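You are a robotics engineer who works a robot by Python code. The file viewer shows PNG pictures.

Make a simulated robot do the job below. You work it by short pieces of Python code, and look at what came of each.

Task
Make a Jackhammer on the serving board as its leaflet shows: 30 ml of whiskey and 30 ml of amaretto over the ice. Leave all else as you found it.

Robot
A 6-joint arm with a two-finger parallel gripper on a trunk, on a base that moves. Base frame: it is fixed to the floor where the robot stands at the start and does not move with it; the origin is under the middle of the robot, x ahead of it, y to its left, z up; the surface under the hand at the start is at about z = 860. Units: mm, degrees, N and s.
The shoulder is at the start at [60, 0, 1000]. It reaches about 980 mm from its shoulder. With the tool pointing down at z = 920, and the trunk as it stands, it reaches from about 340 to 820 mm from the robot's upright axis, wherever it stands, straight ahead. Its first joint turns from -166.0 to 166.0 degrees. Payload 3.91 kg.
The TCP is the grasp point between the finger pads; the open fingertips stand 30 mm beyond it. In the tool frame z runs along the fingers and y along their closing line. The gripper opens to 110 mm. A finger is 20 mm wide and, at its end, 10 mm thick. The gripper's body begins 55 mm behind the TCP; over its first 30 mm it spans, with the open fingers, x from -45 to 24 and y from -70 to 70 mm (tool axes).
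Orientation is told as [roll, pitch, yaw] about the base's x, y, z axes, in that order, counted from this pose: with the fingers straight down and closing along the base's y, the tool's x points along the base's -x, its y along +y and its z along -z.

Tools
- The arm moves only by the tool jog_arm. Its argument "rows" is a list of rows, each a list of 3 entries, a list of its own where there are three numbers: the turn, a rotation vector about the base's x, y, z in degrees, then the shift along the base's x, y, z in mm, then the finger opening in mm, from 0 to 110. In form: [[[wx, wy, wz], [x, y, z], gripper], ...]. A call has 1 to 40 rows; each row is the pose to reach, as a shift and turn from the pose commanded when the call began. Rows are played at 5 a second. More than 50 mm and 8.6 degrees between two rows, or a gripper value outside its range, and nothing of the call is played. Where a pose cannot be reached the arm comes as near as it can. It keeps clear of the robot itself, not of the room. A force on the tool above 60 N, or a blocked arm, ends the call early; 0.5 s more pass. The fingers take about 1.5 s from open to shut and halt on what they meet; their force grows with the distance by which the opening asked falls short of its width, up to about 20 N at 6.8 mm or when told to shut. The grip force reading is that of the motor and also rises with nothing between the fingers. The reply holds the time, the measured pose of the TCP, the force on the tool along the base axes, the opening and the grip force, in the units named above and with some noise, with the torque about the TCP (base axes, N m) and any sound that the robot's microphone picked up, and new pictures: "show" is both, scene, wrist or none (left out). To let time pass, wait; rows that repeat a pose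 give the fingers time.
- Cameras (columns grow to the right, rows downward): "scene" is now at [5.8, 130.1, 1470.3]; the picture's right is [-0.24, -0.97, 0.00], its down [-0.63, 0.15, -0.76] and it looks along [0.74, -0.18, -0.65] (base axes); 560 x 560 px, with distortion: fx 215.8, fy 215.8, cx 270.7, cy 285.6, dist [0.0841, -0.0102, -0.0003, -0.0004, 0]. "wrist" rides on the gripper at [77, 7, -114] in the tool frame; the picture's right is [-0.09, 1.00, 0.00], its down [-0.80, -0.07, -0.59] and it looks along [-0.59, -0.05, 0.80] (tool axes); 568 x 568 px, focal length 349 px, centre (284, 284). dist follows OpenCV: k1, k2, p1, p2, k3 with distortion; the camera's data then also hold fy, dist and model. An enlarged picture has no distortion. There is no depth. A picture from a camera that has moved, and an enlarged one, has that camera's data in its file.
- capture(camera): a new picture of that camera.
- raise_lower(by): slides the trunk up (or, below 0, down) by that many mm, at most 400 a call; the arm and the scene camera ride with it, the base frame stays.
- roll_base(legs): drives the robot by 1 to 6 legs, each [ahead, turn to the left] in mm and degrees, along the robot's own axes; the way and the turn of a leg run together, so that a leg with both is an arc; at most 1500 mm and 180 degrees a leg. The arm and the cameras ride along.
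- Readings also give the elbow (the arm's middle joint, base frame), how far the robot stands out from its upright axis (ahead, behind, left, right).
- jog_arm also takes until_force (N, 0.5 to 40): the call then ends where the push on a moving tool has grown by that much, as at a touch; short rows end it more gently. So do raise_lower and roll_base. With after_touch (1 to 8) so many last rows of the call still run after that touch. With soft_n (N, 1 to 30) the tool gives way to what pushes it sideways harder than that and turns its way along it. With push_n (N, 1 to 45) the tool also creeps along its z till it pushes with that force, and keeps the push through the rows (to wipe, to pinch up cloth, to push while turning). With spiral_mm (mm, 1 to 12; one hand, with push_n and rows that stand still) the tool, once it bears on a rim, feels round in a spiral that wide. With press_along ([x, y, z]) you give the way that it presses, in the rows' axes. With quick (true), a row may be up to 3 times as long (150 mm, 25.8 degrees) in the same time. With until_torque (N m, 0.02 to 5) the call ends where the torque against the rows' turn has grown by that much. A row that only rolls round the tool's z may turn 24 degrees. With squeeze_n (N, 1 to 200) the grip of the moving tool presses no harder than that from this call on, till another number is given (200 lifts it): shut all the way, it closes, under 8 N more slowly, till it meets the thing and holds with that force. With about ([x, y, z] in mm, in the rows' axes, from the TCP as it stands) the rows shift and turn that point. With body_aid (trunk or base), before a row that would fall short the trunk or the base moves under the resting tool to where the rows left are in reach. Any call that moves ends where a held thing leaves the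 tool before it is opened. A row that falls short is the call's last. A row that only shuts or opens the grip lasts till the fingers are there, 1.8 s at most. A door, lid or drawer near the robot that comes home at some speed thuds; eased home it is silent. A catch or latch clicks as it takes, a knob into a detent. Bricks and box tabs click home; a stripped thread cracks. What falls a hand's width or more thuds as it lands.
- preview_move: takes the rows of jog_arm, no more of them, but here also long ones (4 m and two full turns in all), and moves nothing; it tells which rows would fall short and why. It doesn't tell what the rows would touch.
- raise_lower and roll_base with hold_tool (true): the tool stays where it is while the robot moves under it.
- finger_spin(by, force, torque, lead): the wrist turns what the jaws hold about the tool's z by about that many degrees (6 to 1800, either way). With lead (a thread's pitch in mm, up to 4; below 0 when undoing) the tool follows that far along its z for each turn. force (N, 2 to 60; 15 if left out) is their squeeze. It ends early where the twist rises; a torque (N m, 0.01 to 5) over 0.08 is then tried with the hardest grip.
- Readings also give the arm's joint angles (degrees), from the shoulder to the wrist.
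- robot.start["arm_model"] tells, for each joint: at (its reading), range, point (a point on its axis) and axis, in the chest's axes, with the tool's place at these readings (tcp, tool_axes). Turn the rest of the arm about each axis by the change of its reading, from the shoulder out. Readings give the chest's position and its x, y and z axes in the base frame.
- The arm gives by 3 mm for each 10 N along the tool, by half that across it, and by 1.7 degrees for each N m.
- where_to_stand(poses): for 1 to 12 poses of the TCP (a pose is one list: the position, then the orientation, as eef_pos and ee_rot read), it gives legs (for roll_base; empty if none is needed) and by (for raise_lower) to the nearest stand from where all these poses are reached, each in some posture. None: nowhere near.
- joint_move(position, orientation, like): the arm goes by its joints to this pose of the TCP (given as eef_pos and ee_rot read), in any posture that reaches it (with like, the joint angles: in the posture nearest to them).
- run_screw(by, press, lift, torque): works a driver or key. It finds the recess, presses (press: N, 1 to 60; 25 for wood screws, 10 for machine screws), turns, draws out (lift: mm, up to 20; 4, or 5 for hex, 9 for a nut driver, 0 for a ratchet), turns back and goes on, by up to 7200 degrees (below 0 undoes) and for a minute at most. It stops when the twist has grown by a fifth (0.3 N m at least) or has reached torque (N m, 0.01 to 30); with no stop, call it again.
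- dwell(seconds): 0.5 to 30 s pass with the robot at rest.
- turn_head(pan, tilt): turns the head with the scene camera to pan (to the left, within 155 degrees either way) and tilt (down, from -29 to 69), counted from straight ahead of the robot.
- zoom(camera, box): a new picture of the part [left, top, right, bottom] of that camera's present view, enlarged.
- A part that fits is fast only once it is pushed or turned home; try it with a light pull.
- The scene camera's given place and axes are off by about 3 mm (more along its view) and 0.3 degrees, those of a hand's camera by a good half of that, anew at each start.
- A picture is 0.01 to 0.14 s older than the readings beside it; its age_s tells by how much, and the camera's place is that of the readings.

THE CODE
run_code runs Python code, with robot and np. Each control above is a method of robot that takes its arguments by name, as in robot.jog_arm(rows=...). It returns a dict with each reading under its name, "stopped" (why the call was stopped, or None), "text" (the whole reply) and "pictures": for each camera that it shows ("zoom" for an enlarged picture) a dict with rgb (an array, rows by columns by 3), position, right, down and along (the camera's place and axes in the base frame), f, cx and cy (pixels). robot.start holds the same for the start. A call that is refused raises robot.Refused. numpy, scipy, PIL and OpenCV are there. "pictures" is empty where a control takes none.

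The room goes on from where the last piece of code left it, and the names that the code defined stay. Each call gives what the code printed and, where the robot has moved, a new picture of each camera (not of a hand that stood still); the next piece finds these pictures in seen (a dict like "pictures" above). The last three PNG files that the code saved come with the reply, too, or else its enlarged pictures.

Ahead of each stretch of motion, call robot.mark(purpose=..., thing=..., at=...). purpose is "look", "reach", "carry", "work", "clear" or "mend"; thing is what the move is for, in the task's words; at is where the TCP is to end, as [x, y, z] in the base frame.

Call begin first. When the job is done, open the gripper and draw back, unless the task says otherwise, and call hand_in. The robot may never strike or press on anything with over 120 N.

Request:
begin()

```text
The code runs in /workdir/runs/start0.
t: 0.0
eef_pos: [399.4, -127.1, 1102.7]
ee_rot: [0.1, 0.1, 0.0]
contact_force: [-0.4, 0.3, 0.4]
moment: [0.0, 0.0, 0.0]
finger_gap: 109.8
finger_force: 0.2
joint angles: [20.7, -4.9, 0.0, 115.4, 0.0, 69.5, -20.7]
elbow: [62.8, -3.3, 1401.0]
trunk travel left (down, up): [-425.0, 185.0]
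robot x, y, heading: [2.0, 2.4, -0.4]
stands out: [450.0, 260.0, 263.0, 263.0]
chest position: [1.1, -0.7, 999.2]
chest axes: [[1.0, 0.0, 0.0], [0.0, 1.0, 0.0], [0.0, 0.0, 1.0]]
head pan, tilt: [-13.6, 40.6]
at 0 s; pictures: scene, wrist
```

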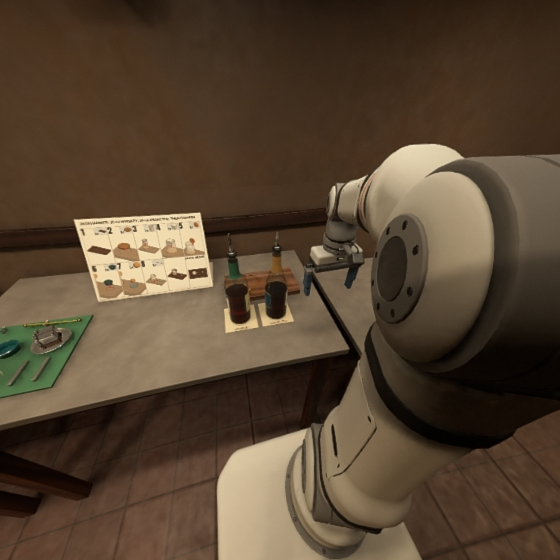

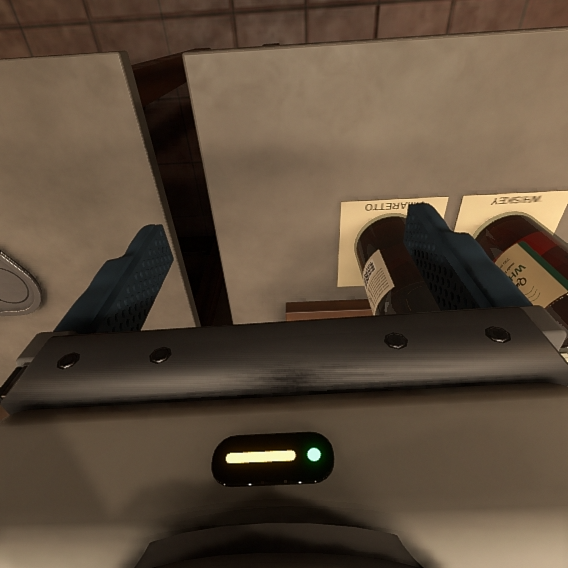

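```python
print(robot.start.keys())
print(robot.start['arm_model'])
from PIL import Image
def save(p,name):
    Image.fromarray(np.asarray(p['rgb']).astype('uint8')).save(name)
z=robot.zoom(camera='scene',box=[70,190,220,340]); save(z['pictures']['zoom'],'z1.png')
print(z['text'])
z=robot.zoom(camera='scene',box=[205,220,325,340]); save(z['pictures']['zoom'],'z2.png')
z=robot.zoom(camera='scene',box=[0,295,110,405]); save(z['pictures']['zoom'],'z3.png')
```

```text
dict_keys(['stopped', 'text', 't', 'eef_pos', 'ee_rot', 'contact_force', 'moment', 'finger_gap', 'finger_force', 'joint angles', 'elbow', 'trunk travel left (down, up)', 'robot x, y, heading', 'stands out', 'chest position', 'chest axes', 'head pan, tilt', 'pictures', 'arm_model'])
{'at': [20.67, -4.9, 0.0, 115.44, 0.0, 69.46, -20.67], 'range': [[-164.0, 164.0], [-84.0, 118.0], [0.0, 0.0], [2.0, 147.0], [-164.0, 164.0], [-115.0, 115.0], [-172.0, 172.0]], 'point': [[60.0, 0.0, -159.8], [60.0, 0.0, 0.2], [50.4, 3.6, 119.7], [63.2, -1.3, 401.9], [179.4, -45.1, 395.8], [399.8, -128.2, 307.5], [399.8, -128.2, 237.5]], 'axis': [[0.0, 0.0, -1.0], [0.353, 0.9356, 0.0], [0.0, 0.0, 0.0], [0.353, 0.9356, 0.0], [0.8762, -0.3305, -0.3509], [0.3529, 0.9356, 0.0], [0.0001, -0.0001, -1.0]], 'slides': [False, False, False, False, False, False, False], 'tcp': [399.8, -128.2, 102.5], 'tool_axes': [[-1.0, -0.0001, -0.0001], [-0.0001, 1.0, -0.0001], [0.0001, -0.0001, -1.0]]}
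3.79 times; it has an f, cx and cy of its own
at 0 s; pictures: z1.png, z2.png, z3.png
```

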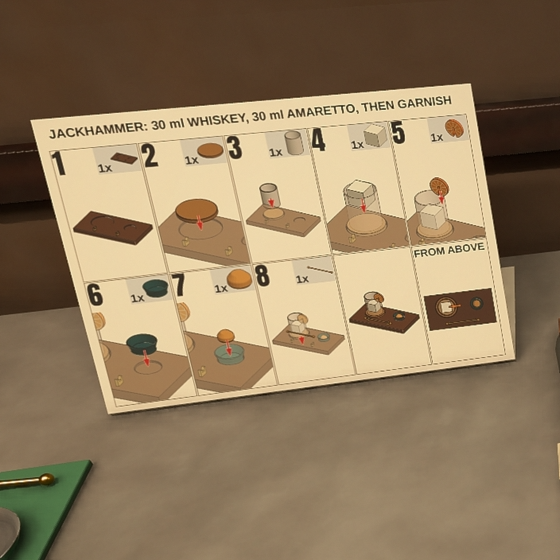

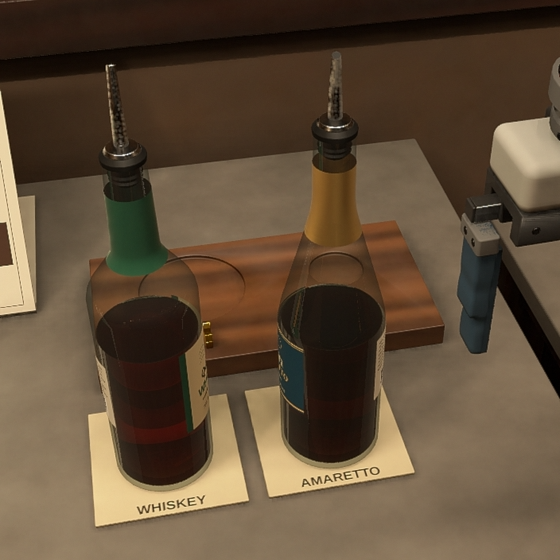

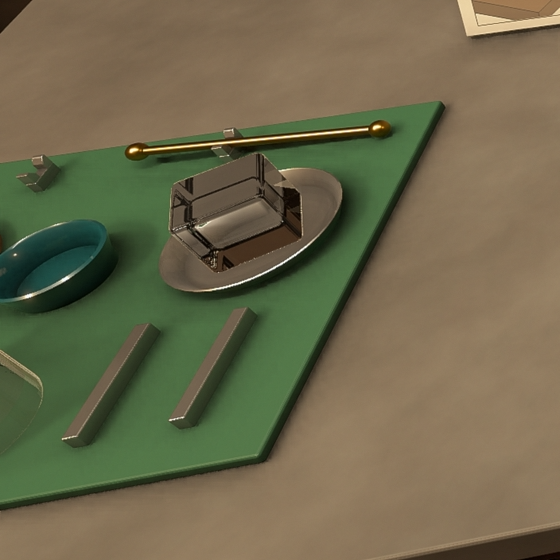

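```python
for i,b in enumerate([[75,210,145,280],[140,205,210,275],[85,245,155,315]]):
    z=robot.zoom(camera='scene',box=b); save(z['pictures']['zoom'],f'z{i+1}.png')
```

```text
at 0 s; pictures: z1.png, z2.png, z3.png
```

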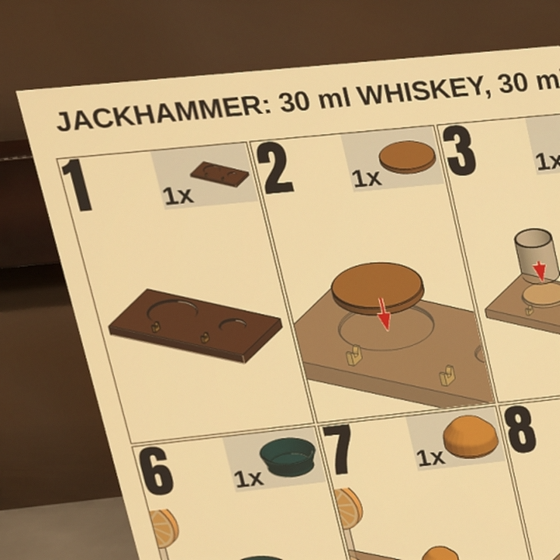

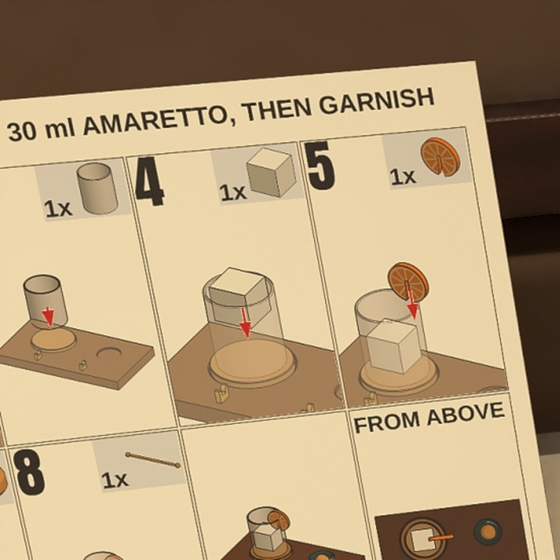

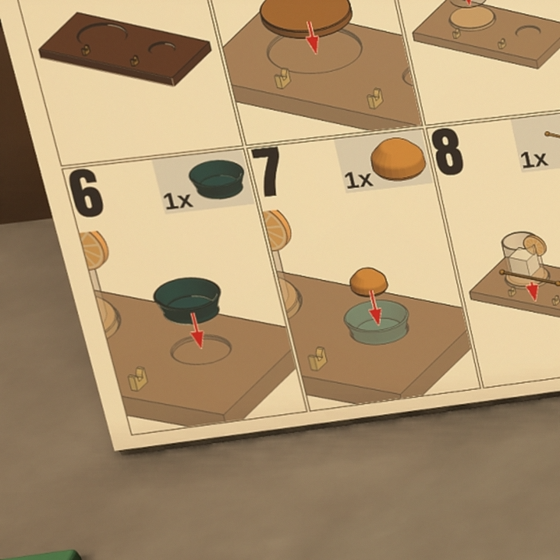

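```python
for i,b in enumerate([[150,240,215,305],[175,252,215,292],[175,212,215,252]]):
    z=robot.zoom(camera='scene',box=b); save(z['pictures']['zoom'],f'z{i+1}.png')
```

```text
at 0 s; pictures: z1.png, z2.png, z3.png
```

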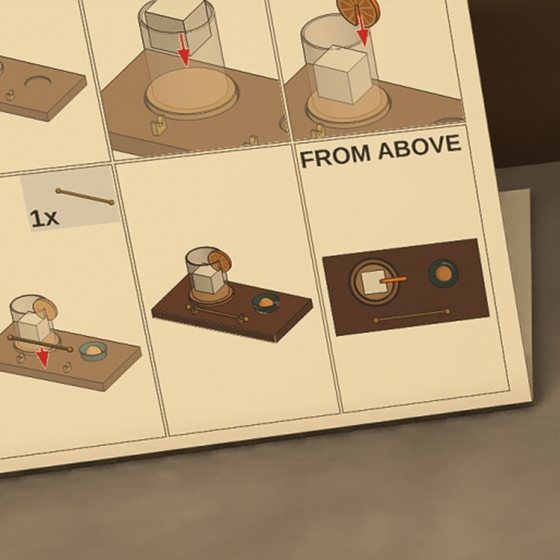

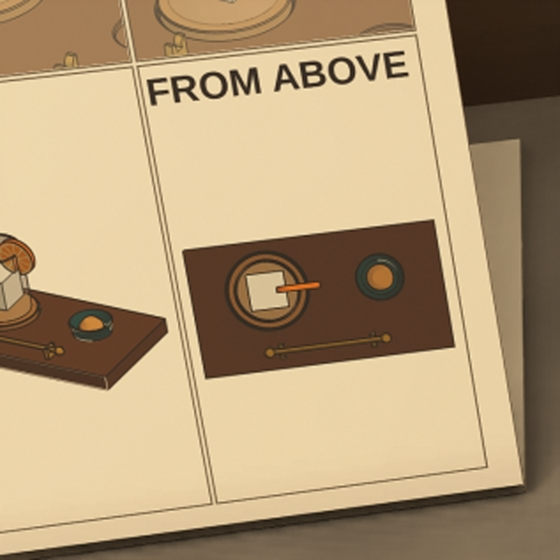

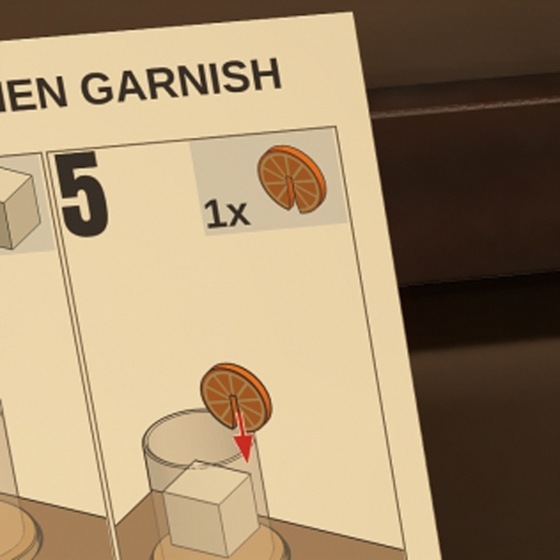

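```python
robot.mark(purpose='look',thing='parts on the green mat',at=[399.4,-127.1,1102.7])
S0=robot.start['pictures']['scene']
print({k:v for k,v in S0.items() if k!='rgb'})
r=robot.turn_head(pan=42,tilt=45)
print(r['text'])
S1=r['pictures']['scene']
print({k:v for k,v in S1.items() if k!='rgb'})
```

```text
{'position': array([   5.8,  130.1, 1470.3]), 'right': array([-0.2351, -0.972 ,  0.    ]), 'down': array([-0.6327,  0.153 , -0.7591]), 'along': array([ 0.7378, -0.1785, -0.6509]), 'f': 215.8, 'cx': 270.7, 'cy': 285.6, 'fy': 215.8, 'dist': array([ 0.0841, -0.0102, -0.0003, -0.0004,  0.    ]), 'model': 'radial', 'age_s': 0.055}
t: 1.6
eef_pos: [399.4, -127.1, 1102.7]
ee_rot: [0.1, 0.1, 0.0]
contact_force: [0.3, 0.4, -0.2]
moment: [0.01, 0.02, -0.01]
finger_gap: 109.8
finger_force: 0.0
joint angles: [20.7, -4.9, 0.0, 115.4, 0.0, 69.5, -20.7]
elbow: [62.8, -3.3, 1401.0]
trunk travel left (down, up): [-425.0, 185.0]
robot x, y, heading: [2.0, 2.4, -0.4]
stands out: [450.0, 260.0, 283.0, 263.0]
chest position: [1.1, -0.7, 999.2]
chest axes: [[1.0, 0.0, 0.0], [0.0, 1.0, 0.0], [0.0, 0.0, 1.0]]
head pan, tilt: [42.0, 45.0]
{'position': array([ -16. ,  204.5, 1463.9]), 'right': array([ 0.6692, -0.743 ,  0.    ]), 'down': array([-0.5254, -0.4732, -0.7072]), 'along': array([ 0.5255,  0.4733, -0.707 ]), 'f': 215.8, 'cx': 270.7, 'cy': 285.6, 'fy': 215.8, 'dist': array([ 0.0841, -0.0102, -0.0003, -0.0004,  0.    ]), 'model': 'radial', 'age_s': 0.044}
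at 2 s; pictures: scene, wrist
```

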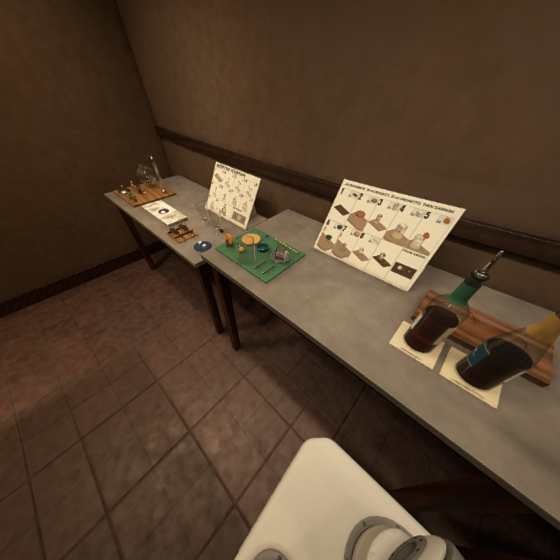

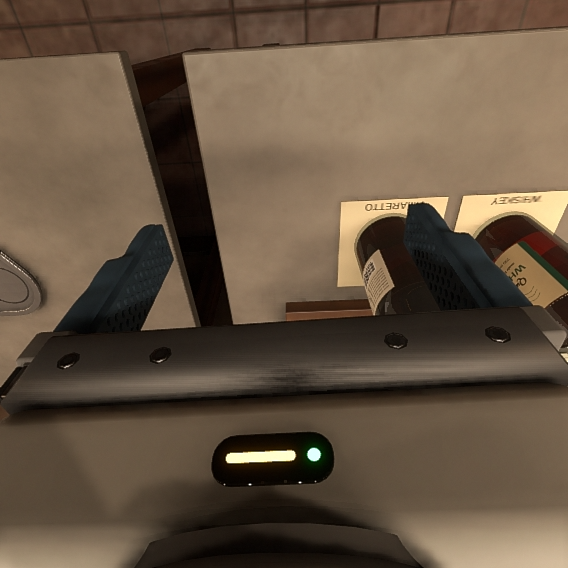

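```python
Z={}
def zm(cam,box,name):
    z=robot.zoom(camera=cam,box=box)['pictures']['zoom']; save(z,name+'.png'); Z[name]=z; return z
z=zm('scene',[210,200,310,300],'a1')
z=zm('scene',[218,218,278,278],'a2')
z=zm('scene',[380,240,560,420],'a3')
print({k:v for k,v in z.items() if k!='rgb'})
```

```text
{'position': array([ -16. ,  204.5, 1463.9]), 'right': array([ 0.6692, -0.743 ,  0.    ]), 'down': array([-0.5254, -0.4732, -0.7072]), 'along': array([ 0.5255,  0.4733, -0.707 ]), 'f': 697.8, 'cx': -294.6, 'cy': 144.1, 'age_s': 0.044}
at 2 s; pictures: a1.png, a2.png, a3.png
```

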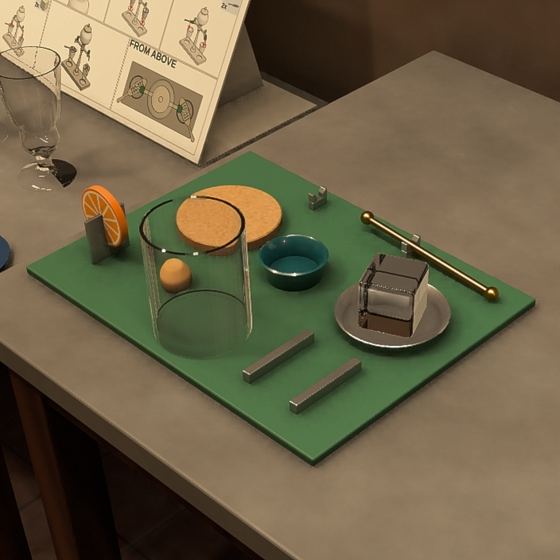

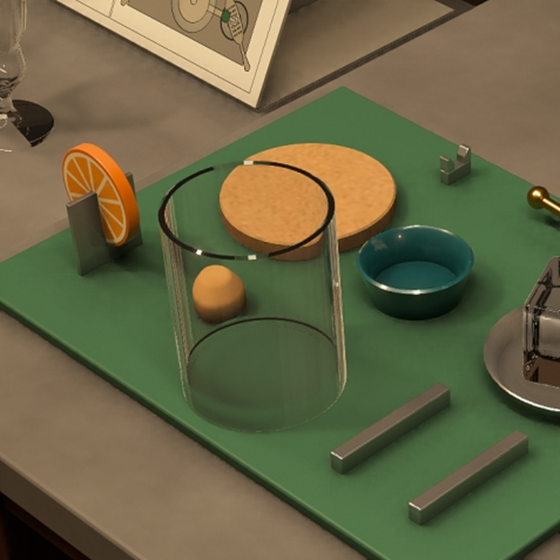

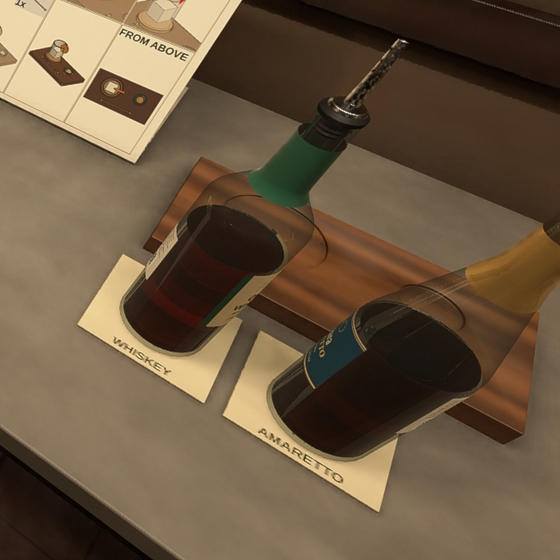

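```python
import cv2
def ray(p,u,v):
    f=p['f']; 
    if 'dist' in p and p.get('dist') is not None:
        K=np.array([[f,0,p['cx']],[0,p.get('fy',f),p['cy']],[0,0,1]])
        xy=cv2.undistortPointsIter(np.array([[[u,v]]],float),K,np.array(p['dist']),None,None,(3,100,1e-9))[0,0]
    else: xy=np.array([(u-p['cx'])/f,(v-p['cy'])/f])
    d=xy[0]*np.array(p['right'])+xy[1]*np.array(p['down'])+np.array(p['along'])
    return np.array(p['position'],float),d/np.linalg.norm(d)
def onz(p,u,v,z):
    o,d=ray(p,u,v); return o+d*(z-o[2])/d[2]
def proj(p,P):
    P=np.atleast_2d(np.array(P,float))-np.array(p['position'])
    c=np.stack([P@np.array(p['right']),P@np.array(p['down']),P@np.array(p['along'])],1)
    x=c[:,0]/c[:,2]; y=c[:,1]/c[:,2]
    if 'dist' in p and p.get('dist') is not None:
        k1,k2,p1,p2,k3=p['dist']; r2=x*x+y*y; s=1+k1*r2+k2*r2**2+k3*r2**3
        x,y=x*s+2*p1*x*y+p2*(r2+2*x*x), y*s+p1*(r2+2*y*y)+2*p2*x*y
    return np.stack([p['f']*x+p['cx'],p.get('fy',p['f'])*y+p['cy']],1)
def tri(obs):
    A=np.zeros((3,3));b=np.zeros(3)
    for p,u,v in obs:
        o,d=ray(p,u,v);M=np.eye(3)-np.outer(d,d);A+=M;b+=M@o
    P=np.linalg.solve(A,b)
    return P,[np.round(proj(p,P)[0]-[u,v],1) for p,u,v in obs]
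np.set_printoptions(precision=1,suppress=True)
W0=robot.start['pictures']['wrist']
print({k:v for k,v in W0.items() if k!='rgb'})
for n,(u,v) in dict(tabFR=(348,349),tabBR=(294,249),tabF=(0,424),leafL=(99,302),leafR=(213,286),wcardFL=(226,333),acardFR=(294,320),boardFR=(300,292),boardBR=(290,268)).items(): print(n,onz(S0,u,v,860))
print('wrist tabFR',onz(W0,183,53,860), 'acard FR',onz(W0,341,202,860))
print(tri([(S0,348,349),(W0,183,53)]),tri([(S0,294,320),(W0,341,202),(Z['a3'],380,511)]))
a1=Z['a1']
for n,(u,v) in dict(matFL=(28,270),matFR=(314,460),matBR=(535,303),matBL=(249,152),glass=(203,325),coaster=(229,225),dish=(294,272),ice=(393,320),bisc=(176,282),orange=(108,255),stirL=(367,218),stirR=(493,293),tabBL=(435,51),tabF=(0,345)).items(): print(n,onz(a1,u,v,864))
print('base',onz(S1,320,438,300), 'leg', onz(S1,237,349,0),onz(S1,220,332,0),onz(S0,306,432,0))
```

```text
{'position': array([ 324.2, -121.2, 1216.6]), 'right': array([ 0.1,  1. , -0. ]), 'down': array([ 0.8, -0.1,  0.6]), 'along': array([ 0.6, -0.1, -0.8]), 'f': 349.4, 'cx': 284.0, 'cy': 284.0, 'age_s': 0.027}
tabFR [ 336.8 -204.3  860. ]
tabBR [ 962.8 -230.7  860. ]
tabF [362.7 694.7 860. ]
leafL [758.1 624.2 860. ]
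leafR [753.4 205.  860. ]
wcardFL [490.3 171.  860. ]
acardFR [489.8 -74.6 860. ]
boardFR [ 628.6 -147.   860. ]
boardBR [ 801.8 -157.7  860. ]
wrist tabFR [ 335.  -208.7  860. ] acard FR [482.2 -73.5 860. ]
(array([ 336.2, -206.8,  859.5]), [array([0.8, 0.1]), array([2.7, 1.3])]) (array([483.5, -72.5, 863.2]), [array([0.1, 0.8]), array([1.3, 2.3]), array([3.1, 1.3])])
matFL [437.9 966.  864. ]
matFR [430.7 631.  864. ]
matBR [685.9 622.  864. ]
matBL [698.2 963.7 864. ]
glass [484.8 802.  864. ]
coaster [598.5 888.8 864. ]
dish [585.7 797.6 864. ]
ice [591.3 693.5 864. ]
bisc [509.7 860.8 864. ]
orange [497.2 932.8 864. ]
stirL [688.2 805.7 864. ]
stirR [673.9 655.6 864. ]
tabBL [980.7 963.7 864. ]
tabF [360.8 901.7 864. ]
base [293.4 193.1 300. ] leg [415.3 926.8   0. ] [ 423.5 1135.4    0. ] [ 372.1 -166.9    0. ]
at 2 s; pictures: none, as the robot has not moved
```

```python
for z in [300,400,500,600,700,800]:
    print(z,'S0 left',onz(S0,217,500,z),onz(S0,218,555,z),'front',onz(S0,260,441,z),onz(S0,305,430,z),'| S1 left',onz(S1,270,497,z),'front',onz(S1,370,480,z),'ring',onz(S1,375,516,z),onz(S1,270,549,z))
zm('scene',[200,380,480,560],'b1')
zm('scene',[400,255,500,355],'b2')
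zm('scene',[460,300,560,400],'b3')
```

```text
300 S0 left [181.7 293.9 300. ] [ 58.5 294.  300. ] front [313.8 104.2 300. ] [ 305.5 -104.6  300. ] | S1 left [ 17.9 238.2 300. ] front [314.6 -16.1 300. ] ring [238.  -64.8 300. ] [-66.7 161.5 300. ]
400 S0 left [166.6 279.9 400. ] [ 54. 280. 400.] front [287.5 106.4 400. ] [279.8 -84.6 400. ] | S1 left [ 15.  235.3 400. ] front [286.2   2.8 400. ] ring [216.2 -41.7 400. ] [-62.3 165.2 400. ]
500 S0 left [151.6 265.9 500. ] [ 49.5 266.  500. ] front [261.2 108.6 500. ] [254.2 -64.5 500. ] | S1 left [ 12.1 232.4 500. ] front [257.8  21.8 500. ] ring [194.4 -18.5 500. ] [-58.  168.9 500. ]
600 S0 left [136.6 251.9 600. ] [ 45. 252. 600.] front [234.8 110.8 600. ] [228.6 -44.4 600. ] | S1 left [  9.2 229.5 600. ] front [229.4  40.7 600. ] ring [172.5   4.6 600. ] [-53.6 172.6 600. ]
700 S0 left [121.6 237.9 700. ] [ 40.5 238.  700. ] front [208.5 113.  700. ] [203.  -24.4 700. ] | S1 left [  6.3 226.6 700. ] front [201.   59.7 700. ] ring [150.7  27.8 700. ] [-49.2 176.3 700. ]
800 S0 left [106.5 223.9 800. ] [ 36. 224. 800.] front [182.2 115.3 800. ] [177.4  -4.3 800. ] | S1 left [  3.3 223.7 800. ] front [172.6  78.7 800. ] ring [128.9  50.9 800. ] [-44.9 180.  800. ]
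at 2 s; pictures: b1.png, b2.png, b3.png
```

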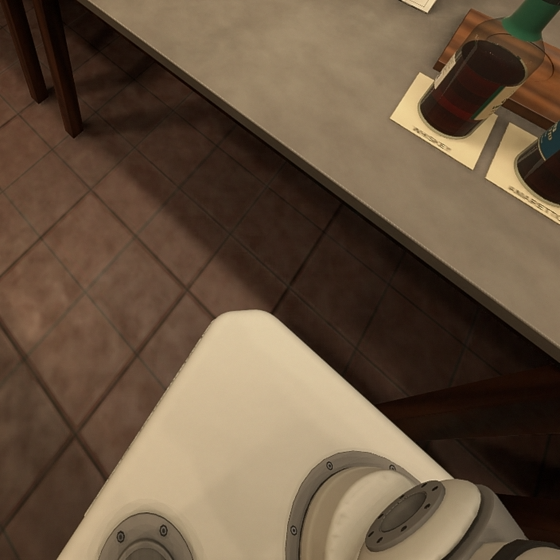

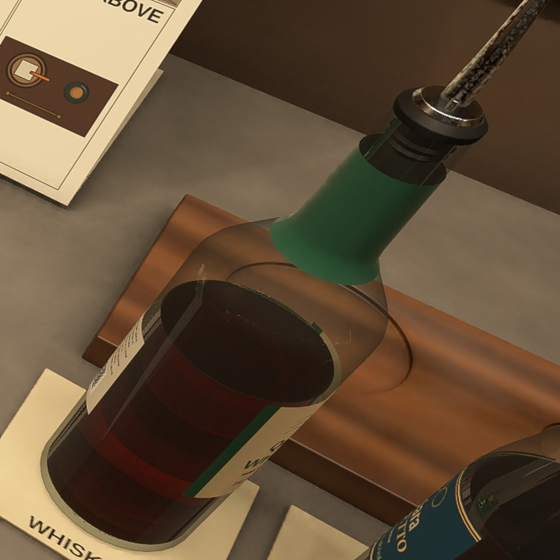

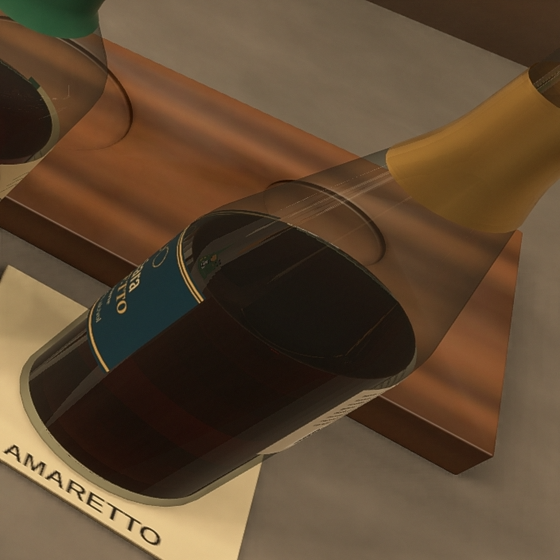

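```python
b2,b3=Z['b2'],Z['b3']
def height_over(p,u,v,xy):
    o,d=ray(p,u,v); t=np.dot(np.array(xy)-o[:2],d[:2])/np.dot(d[:2],d[:2]); P=o+t*d; return P
FR=onz(b3,458,475,860); print(FR,height_over(b3,494,455,FR[:2]))
FL=onz(b2,83,357,860); print(FL,height_over(b2,97,338,FL[:2]))
def fitcircle(P):
    P=np.array(P)[:,:2];A=np.c_[2*P,np.ones(len(P))];s=np.linalg.lstsq(A,(P**2).sum(1),rcond=None)[0]
    r=np.sqrt(s[2]+s[0]**2+s[1]**2);return s[:2],round(r,1),np.round(np.linalg.norm(P-s[:2],axis=1)-r,1)
zb=880
print('BR',onz(b3,521,232,zb),'BL',onz(b2,186,194,zb))
print('big',fitcircle([onz(b2,u,v,zb) for u,v in [(229,280),(245,265),(270,262),(385,315),(405,343),(411,365),(403,382),(385,388)]]))
print('small',fitcircle([onz(b3,u,v,zb) for u,v in [(272,186),(290,181),(320,186),(355,206),(378,232),(385,250),(379,262)]]))
print('whisky base',fitcircle([onz(b2,u,v,862) for u,v in [(41,470),(46,495),(70,522),(110,544),(150,551),(180,543)]]))
print('amaretto base',fitcircle([onz(b3,u,v,862) for u,v in [(21,385),(27,415),(60,457),(110,492),(170,507),(215,498)]]))
print('tips',tri([(S0,229.5,234),(Z['a3'],402,42)]))
```

```text
[ 620.2 -142.6  860. ] [ 620.5 -142.   881. ]
[629.  157.3 860. ] [629.  157.3 878.5]
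BR [ 780.8 -146.9  880. ] BL [788.3 153.4 880. ]
big (array([723.2,  65.7]), np.float64(48.0), array([-1.2,  0.9,  0.7, -1. , -0.6,  0.7,  1.1, -0.7]))
small (array([720. , -70.5]), np.float64(25.2), array([-0.3, -0.1,  0.8,  0. , -0.9,  0. ,  0.5]))
whisky base (array([545.7, 115.2]), np.float64(37.2), array([-0.9,  1. ,  0.5, -0.7, -0.6,  0.7]))
amaretto base (array([542.3, -19.3]), np.float64(41.2), array([-0.8,  0.8,  0.4,  0. , -1.3,  0.8]))
tips (array([ 578.3,  111.3, 1181.4]), [array([-0. , -0.1]), array([-0.2,  0.2])])
at 2 s; pictures: none, as the robot has not moved
```

```python
print(onz(S0,405,525,800),onz(S0,421,558,800))
from scipy.spatial.transform import Rotation as Rot
from scipy.optimize import least_squares
AM=robot.start['arm_model']
q0=np.array(AM['at']);PT=np.array(AM['point']);AX=np.array(AM['axis']);RG=np.array(AM['range'])
T0=np.array(AM['tool_axes']).T;TCP0=np.array(AM['tcp'])
def fk(q):
    R=np.eye(3);t=np.zeros(3);pts=[]
    for i in range(7):
        pts.append(R@PT[i]+t)
        if i==2: continue
        Ri=Rot.from_rotvec(AX[i]/np.linalg.norm(AX[i])*np.radians(q[i]-q0[i])).as_matrix()
        t=R@(PT[i]-Ri@PT[i])+t;R=R@Ri
    return R@TCP0+t,R@T0,np.array(pts)
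RD=np.diag([-1.,1,-1])
def rpy2R(r): return Rot.from_euler('xyz',r,degrees=True).as_matrix()@RD
def R2rpy(R): return Rot.from_matrix(R@RD).as_euler('xyz',degrees=True)
def Rz(a): return Rot.from_euler('z',a,degrees=True).as_matrix()
def Rv(ax,a): ax=np.array(ax,float); return Rot.from_rotvec(ax/np.linalg.norm(ax)*np.radians(a)).as_matrix()
IDX=[0,1,3,4,5,6]
def ik(P,R,qi,ch,hd):
    Rc=Rz(hd);Pl=Rc.T@(np.array(P)-ch);Rl=Rc.T@R
    def f(x):
        q=np.zeros(7);q[IDX]=x;p,r,_=fk(q)
        return np.r_[p-Pl,200*Rot.from_matrix(r@Rl.T).as_rotvec(),0.001*(x-np.array(qi)[IDX])]
    s=least_squares(f,np.clip(np.array(qi)[IDX],RG[IDX,0]+.01,RG[IDX,1]-.01),bounds=(RG[IDX,0],RG[IDX,1]))
    q=np.zeros(7);q[IDX]=s.x;return q,np.linalg.norm(s.fun[:6])
print(np.linalg.norm(PT[3]-PT[1]),np.linalg.norm(PT[5]-PT[3]),np.linalg.norm(TCP0-PT[5]))
im=Image.fromarray(S0['rgb'].astype('uint8')).crop((200,330,480,560)).resize((840,690),Image.LANCZOS);im.save('c1.png')
```

```text
[ -12.  -141.9  800. ] [ -51.1 -142.   800. ]
401.71484911563823 371.90661462254207 205.0
at 2 s; pictures: c1.png
```

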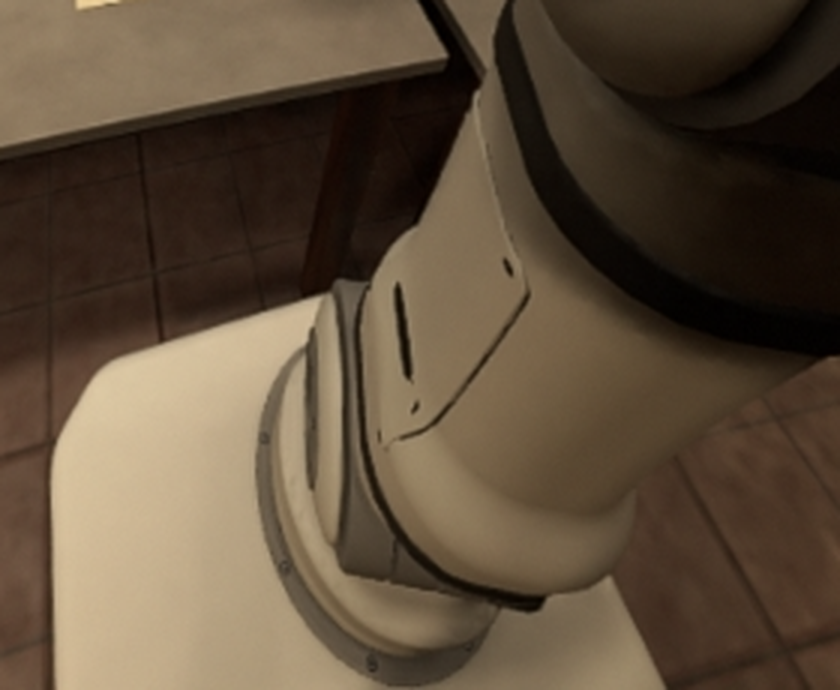

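```python
z=robot.zoom(camera='scene',box=[205,220,325,340])['pictures']['zoom']
z2=dict(S0); z2.pop('dist'); z2.pop('fy'); z2.update(f=z['f'],cx=z['cx'],cy=z['cy'])
a3=Z['a3']
print('w tip',tri([(z2,111,68),(a3,402,42)]))
print('w collar',tri([(z2,122,150),(b2,448,103)]))
print('w collar over base',height_over(z2,122,150,(545.7,115.2)),height_over(b2,448,103,(545.7,115.2)),height_over(z2,111,68,(545.7,115.2)),height_over(a3,402,42,(545.7,115.2)))
print('a',height_over(z2,335,122,(542.3,-19.3)),height_over(z2,336,54,(542.3,-19.3)))
print('w base',fitcircle([onz(z2,u,v,862) for u,v in [(118,465),(130,481),(163,491),(195,483),(211,465),(213,452)]]))
print('a base',fitcircle([onz(z2,u,v,862) for u,v in [(282,440),(295,458),(327,467),(360,458),(377,438)]]))
print('rest',onz(z2,208,346,880),onz(z2,208,323,895))
ch=np.array(robot.start['chest position'])
p,R,pts=fk(np.array(robot.start['joint angles']))
im=cv2.resize(S0['rgb'].astype('uint8'),None,fx=4,fy=4,interpolation=cv2.INTER_CUBIC)
for P in list(pts[3:]+ch)+[p+ch]:
    u=proj(S0,P)[0];d=(P-S0['position'])@S0['along']
    cv2.circle(im,tuple(int(x*4+2) for x in u),int(45/d*215.8*4),(255,0,0),1)
Image.fromarray(im[500:1300,1100:1900]).save('c1.png')
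```

```text
w tip (array([ 560.5,  113.9, 1189.4]), [array([-0.4, -1.1]), array([-0.5,  0.9])])
w collar (array([ 553.8,  114.4, 1137.6]), [array([-0.5, -1.4]), array([-0.9,  2.1])])
w collar over base [ 545.7  114.4 1141.6] [ 545.8  115.9 1143.2] [ 545.7  114.2 1196.2] [ 545.9  116.4 1197. ]
a [ 542.5  -18.4 1144.5] [ 542.6  -18.2 1190.7]
w base (array([546.7, 112.5]), np.float64(37.4), array([ 0.7, -0.6, -0.6,  0.9,  0.3, -0.7]))
a base (array([542. , -18.2]), np.float64(39.4), array([-0.5,  0.8, -0.1, -0.7,  0.5]))
rest [643.2  62.1 880. ] [655.5  59.1 895. ]
at 2 s; pictures: c1.png
```

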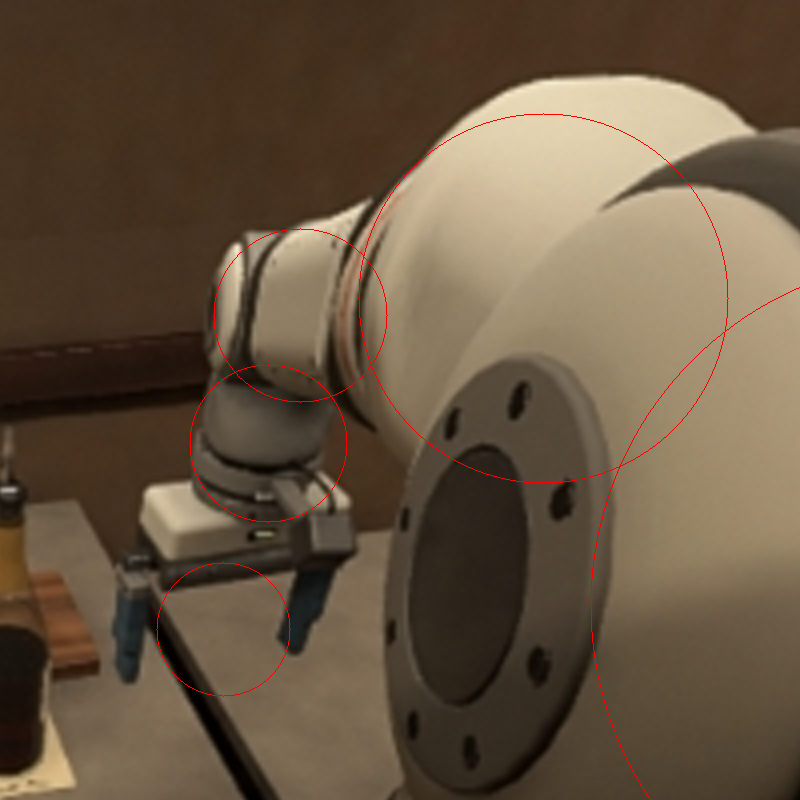

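```python
WB=np.array([546.3,114.]);AB=np.array([542.2,-18.8])
def bottle_pts(c):
    L=[]
    for z in np.arange(870,1145,10):
        r=41 if z<1025 else (41-(z-1025)*0.55 if z<1065 else 20)
        L.append([c[0],c[1],z,r])
    for s in np.linspace(0,1,6): L.append([c[0]+16*s,c[1],1145+47*s,6])
    return np.array(L)
def segd(P,a,b):
    t=np.clip((P-a)@(b-a)/((b-a)@(b-a)),0,1);return np.linalg.norm(P-(a+t[:,None]*(b-a)),axis=1)
def boxd(P,lo,hi):
    return np.linalg.norm(np.maximum(np.maximum(np.array(lo)-P,P-np.array(hi)),0),axis=1)
def clear(q,ch,hd,obs):
    p,R,pts=fk(q);Rc=Rz(hd);p=Rc@p+ch;R=Rc@R;pts=pts@Rc.T+ch
    P=obs[:,:3];r=obs[:,3];L=(P-p)@R
    return dict(fore=(segd(P,pts[4],pts[5])-r-50).min(),wrist=(segd(P,pts[5],p-R[:,2]*120)-r-42).min(),
      body=(boxd(L,[-45,-70,-115],[24,70,-55])-r).min(),cam=(boxd(L,[20,-20,-145],[100,32,-95])-r).min())
OBS=np.r_[bottle_pts(WB),bottle_pts(AB)]
def down(yaw): return Rz(yaw)@RD
def tryst(sx,sy,hd,zt=1184):
    ch=np.array([sx-60*np.cos(np.radians(hd)),sy-60*np.sin(np.radians(hd)),zt]);out=[]
    for n,P in dict(rec1=(723,66,912),rec2=(720,-70,915),coast=(598,889,895),orange=(497,933,920),stir=(680,730,895),bisc=(510,861,895)).items():
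        yaw=np.degrees(np.arctan2(P[1]-sy,P[0]-sx))
        q,e=ik(P,down(yaw),[hd-yaw,30,0,80,0,70,0],ch,hd)
        out.append(f"{n}:{'X' if e>1 else ''}{min(clear(q,ch,hd,OBS).values()):.0f}")
    print(sx,sy,hd,*out)
for sx in (130,160,190):
    for sy in (150,200,250,300,350,400,450,500): tryst(sx,sy,45)
```

```text
130 150 45 rec1:35 rec2:23 coast:X423 orange:X475 stir:X349 bisc:X451
130 200 45 rec1:29 rec2:17 coast:X458 orange:X511 stir:384 bisc:495
130 250 45 rec1:24 rec2:10 coast:X493 orange:X547 stir:414 bisc:527
130 300 45 rec1:18 rec2:4 coast:536 orange:589 stir:438 bisc:553
130 350 45 rec1:11 rec2:1 coast:564 orange:615 stir:460 bisc:576
130 400 45 rec1:6 rec2:-3 coast:588 orange:639 stir:480 bisc:598
130 450 45 rec1:1 rec2:X-36 coast:610 orange:661 stir:497 bisc:618
130 500 45 rec1:1 rec2:X-48 coast:630 orange:682 stir:513 bisc:629
160 150 45 rec1:41 rec2:35 coast:X427 orange:X476 stir:X356 bisc:X454
160 200 45 rec1:40 rec2:28 coast:X463 orange:X514 stir:394 bisc:500
160 250 45 rec1:35 rec2:22 coast:X499 orange:560 stir:421 bisc:530
160 300 45 rec1:29 rec2:16 coast:542 orange:591 stir:445 bisc:555
160 350 45 rec1:23 rec2:12 coast:569 orange:618 stir:466 bisc:579
160 400 45 rec1:18 rec2:11 coast:592 orange:641 stir:486 bisc:601
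160 450 45 rec1:13 rec2:-27 coast:614 orange:664 stir:503 bisc:621
160 500 45 rec1:10 rec2:X-47 coast:634 orange:684 stir:519 bisc:627
190 150 45 rec1:41 rec2:43 coast:X431 orange:X478 stir:371 bisc:X458
190 200 45 rec1:42 rec2:39 coast:X469 orange:X517 stir:402 bisc:503
190 250 45 rec1:42 rec2:33 coast:516 orange:564 stir:428 bisc:532
190 300 45 rec1:40 rec2:27 coast:547 orange:594 stir:451 bisc:558
190 350 45 rec1:34 rec2:22 coast:573 orange:620 stir:472 bisc:582
190 400 45 rec1:29 rec2:19 coast:597 orange:644 stir:492 bisc:604
190 450 45 rec1:23 rec2:-6 coast:619 orange:666 stir:509 bisc:620
190 500 45 rec1:20 rec2:X-53 coast:639 orange:687 stir:517 bisc:624
at 2 s; pictures: none, as the robot has not moved
```

```python
b1=Z['b1']
for z in (780,800,820,840):
    print(z,fitcircle([onz(b1,u,v,z) for u,v in [(286,555),(287,530),(293,503),(307,475),(335,454),(370,452),(398,466)]]), onz(S0,405,525,z)[:2],onz(S0,305,430,z)[:2],onz(b1,265,311,z)[:2],onz(b1,222,313,z)[:2],onz(b1,140,435,z)[:2],onz(b1,400,425,z)[:2])
print([onz(b1,u,v,860)[:2] for u,v in [(60,0),(200,90),(400,222),(555,335)]],[onz(S0,u,v,860)[:2] for u,v in [(0,424),(150,391),(300,360),(346,350)]])
```

```text
780 (array([ 69.5, -15.3]), np.float64(88.8), array([-0.1,  0.2,  0. , -0.1, -0.4,  0.6, -0.3])) [ -12.6 -150.1] [182.6  -8.3] [181.  180.6] [143.  219.6] [ -7.7 221. ] [188.9  14.5]
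800 (array([67. , -8.9]), np.float64(86.2), array([-0.1,  0.2,  0. , -0.1, -0.3,  0.6, -0.3])) [ -12.  -141.9] [177.4  -4.3] [175.2 181.3] [138.4 219.1] [ -8.  220.5] [182.9  20.1]
820 (array([64.5, -2.5]), np.float64(83.6), array([-0.1,  0.2,  0. , -0.1, -0.3,  0.6, -0.3])) [ -11.5 -133.8] [172.3  -0.3] [169.5 182. ] [133.7 218.7] [ -8.2 220. ] [176.9  25.6]
840 (array([62.,  4.]), np.float64(81.0), array([-0.1,  0.2,  0. , -0.1, -0.3,  0.5, -0.3])) [ -11.  -125.7] [167.2   3.7] [163.7 182.7] [129.1 218.3] [ -8.5 219.5] [171.   31.2]
[array([325.4, 728.9]), array([341.7, 413.6]), array([353.3, 107.4]), array([348.4, -60.6])] [array([362.7, 694.7]), array([349.3, 382. ]), array([334.7, -42.2]), array([ 334.9, -196.3])]
at 2 s; pictures: none, as the robot has not moved
```

```python
robot.mark(purpose='reach',thing='coaster',at=[283,659,1287])
r=robot.raise_lower(by=184)
print(r['stopped'],r['eef_pos'],r['chest position'])
r=robot.roll_base(legs=[[0,50],[170,0],[140,40]])
print(r['text'])
```

```text
None [400.0, -127.6, 1285.7] [0.8, -0.2, 1182.5]
t: 11.0
eef_pos: [288.9, 661.9, 1286.3]
ee_rot: [-0.2, 0.0, 90.5]
contact_force: [0.2, 0.7, -0.6]
moment: [-0.02, 0.02, -0.02]
finger_gap: 109.8
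finger_force: 0.0
joint angles: [20.6, -5.0, 0.0, 115.4, -0.1, 69.5, -20.6]
elbow: [164.7, 327.2, 1584.0]
trunk travel left (down, up): [-609.0, 1.0]
robot x, y, heading: [163.9, 259.3, 90.4]
stands out: [450.0, 260.0, 284.0, 263.0]
chest position: [164.5, 261.2, 1183.3]
chest axes: [[-0.006, 1.0, -0.0005], [-1.0, -0.006, -0.0001], [-0.0001, 0.0005, 1.0]]
head pan, tilt: [42.0, 45.0]
at 11 s; pictures: scene, wrist
```

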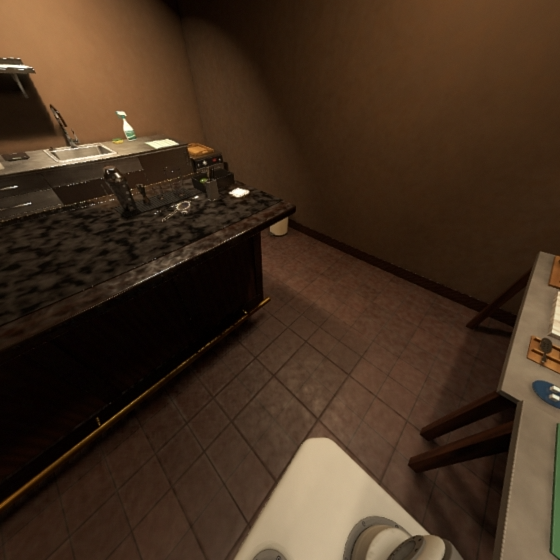

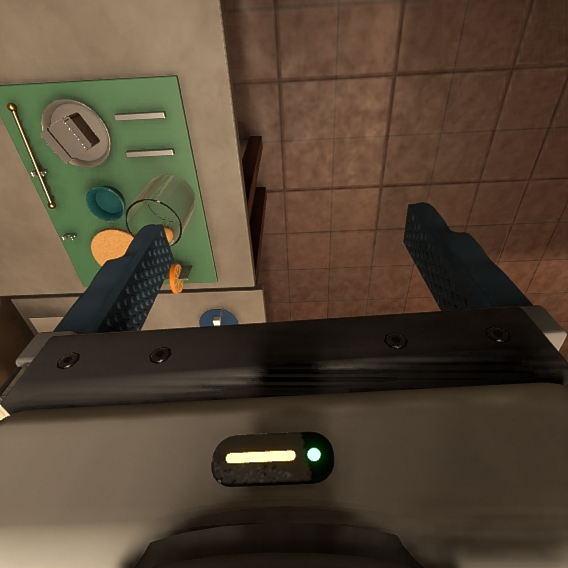

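```python
robot.mark(purpose='look',thing='serving board and parts',at=[289,662,1286])
r=robot.turn_head(pan=-88,tilt=48)
S2=r['pictures']['scene'];W1=robot.capture(camera='wrist')['pictures']['wrist']
print(S2['position'],W1['position'])
zm('wrist',[0,80,140,220],'w1');zm('wrist',[85,160,225,300],'w2');zm('wrist',[0,155,120,275],'w3')
```

```text
[  92.8  186.9 1643.4] [ 283.2  584.6 1400.4]
at 14 s; pictures: scene, wrist, w1.png, w2.png, w3.png
```

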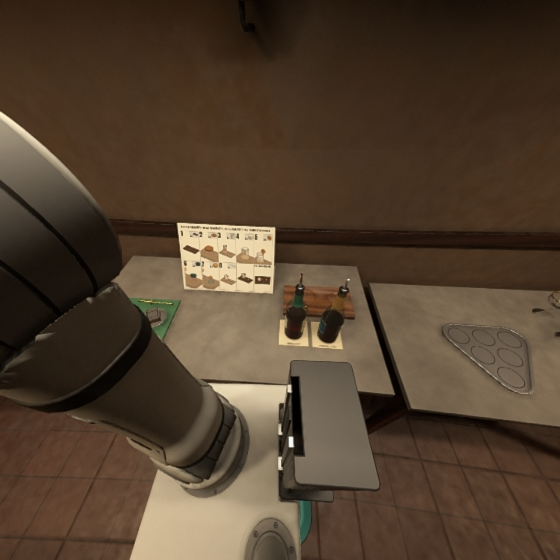

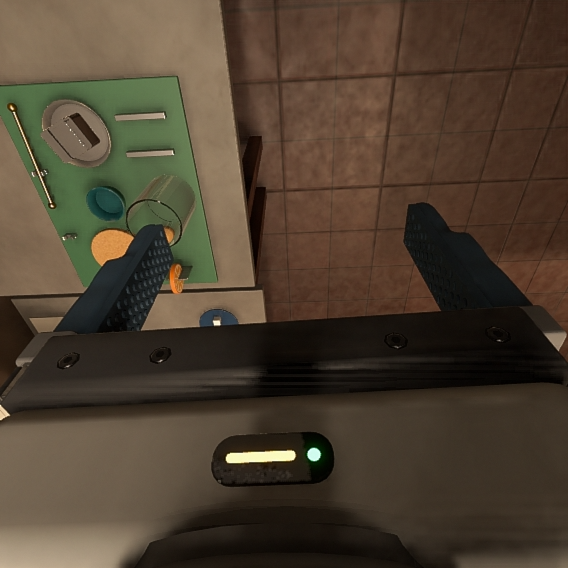

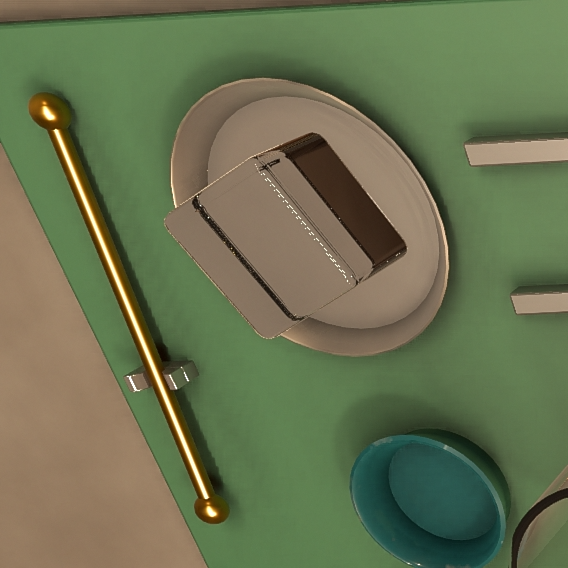

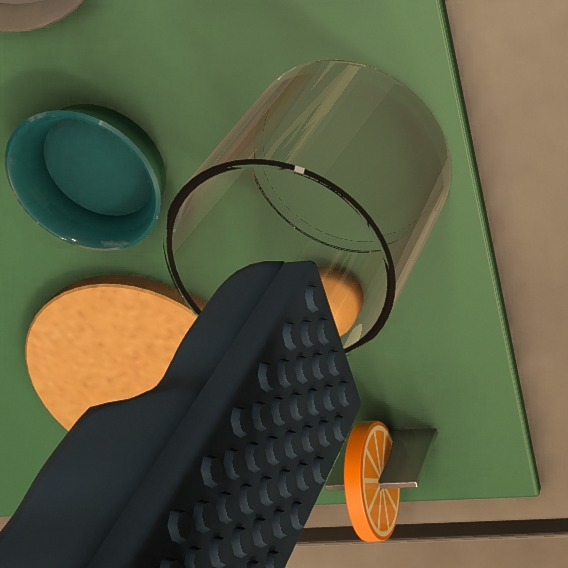

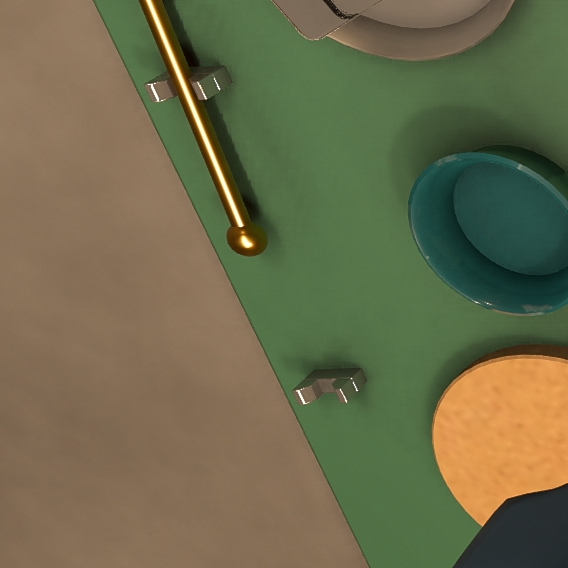

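```python
zm('scene',[273,265,366,358],'s1');zm('scene',[110,270,203,363],'s2');zm('scene',[170,205,280,315],'s3')
w1,w2,w3=Z['w1'],Z['w2'],Z['w3'];a1,a2=Z['a1'],Z['a2']
print('stir R',tri([(w1,49,111),(a1,493,294)]));print('stir L',tri([(w1,211,510),(a1,367,218)]))
print('mat FL',tri([(w2,540,494),(a1,28,270)]))
print('mat FR',tri([(W1,177,76),(a1,314,460)]))
from scipy.optimize import minimize
def circfit(obs,x0,fixz=None):
    # obs: list of (pic, [(u,v)...]) on one level circle
    def f(x):
        z=x[3] if fixz is None else fixz
        return np.concatenate([[np.linalg.norm(onz(p,u,v,z)[:2]-x[:2])-x[2] for u,v in L] for p,L in obs])
    s=least_squares(f,x0);return s.x,np.round(s.fun,1)
print('glass rim outer',circfit([(w2,[(164,240),(180,188),(245,159),(320,173),(378,225),(396,280),(380,328)]),(a2,[(159,216),(185,176),(250,160),(310,175),(336,207),(310,245),(245,260),(185,247)])],[485,800,40,960]))
print('coaster top',circfit([(w2,[(26,350),(45,308),(105,284),(165,297),(45,405)]),(a2,[(220,198),(250,158),(310,143),(370,158),(397,190),(375,225),(310,243),(250,232)])],[598,889,45,875]))
print('dish rim',circfit([(w2,[(6,160),(25,120),(70,108),(130,135),(162,195),(145,238),(105,249),(40,222)]),(a2,[(356,262),(378,235),(418,226),(458,238),(475,260),(455,286),(415,295),(375,285)])],[586,798,28,885]))
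```

```text
stir R (array([657.9, 644.2, 877.9]), [array([3.2, 1. ]), array([ 0.9, -0.6])])
stir L (array([664.3, 783. , 886.3]), [array([5.7, 1.4]), array([ 2., -1.])])
mat FL (array([440.8, 968.4, 861.2]), [array([2.4, 1.8]), array([1.7, 0.1])])
mat FR (array([428. , 627.2, 868.7]), [array([0.6, 0.4]), array([ 1.3, -0.4])])
glass rim outer (array([479.5, 792.9,  39. , 964.7]), array([ 1.1,  1.8,  0.7,  0.5, -0.9, -1.7, -2.6,  1.7,  2.5,  0.6, -3. ,
       -1.9,  0.3,  0.4,  0.6]))
coaster top (array([595.3, 882.4,  46.8, 879.3]), array([ 1.5,  1.1,  1. , -0.3,  0.7, -0.1,  0.2,  0.7, -2.7, -1.5, -0.2,
       -0. , -0.4]))
dish rim (array([576.6, 786.2,  28.8, 891. ]), array([ 1.6,  1.1,  0.7, -0.6, -2. , -1.2, -0.7,  0.6,  1.9,  1. ,  0.4,
       -2.2, -1.3, -0.4,  0.5,  0.7]))
at 14 s; pictures: s1.png, s2.png, s3.png
```

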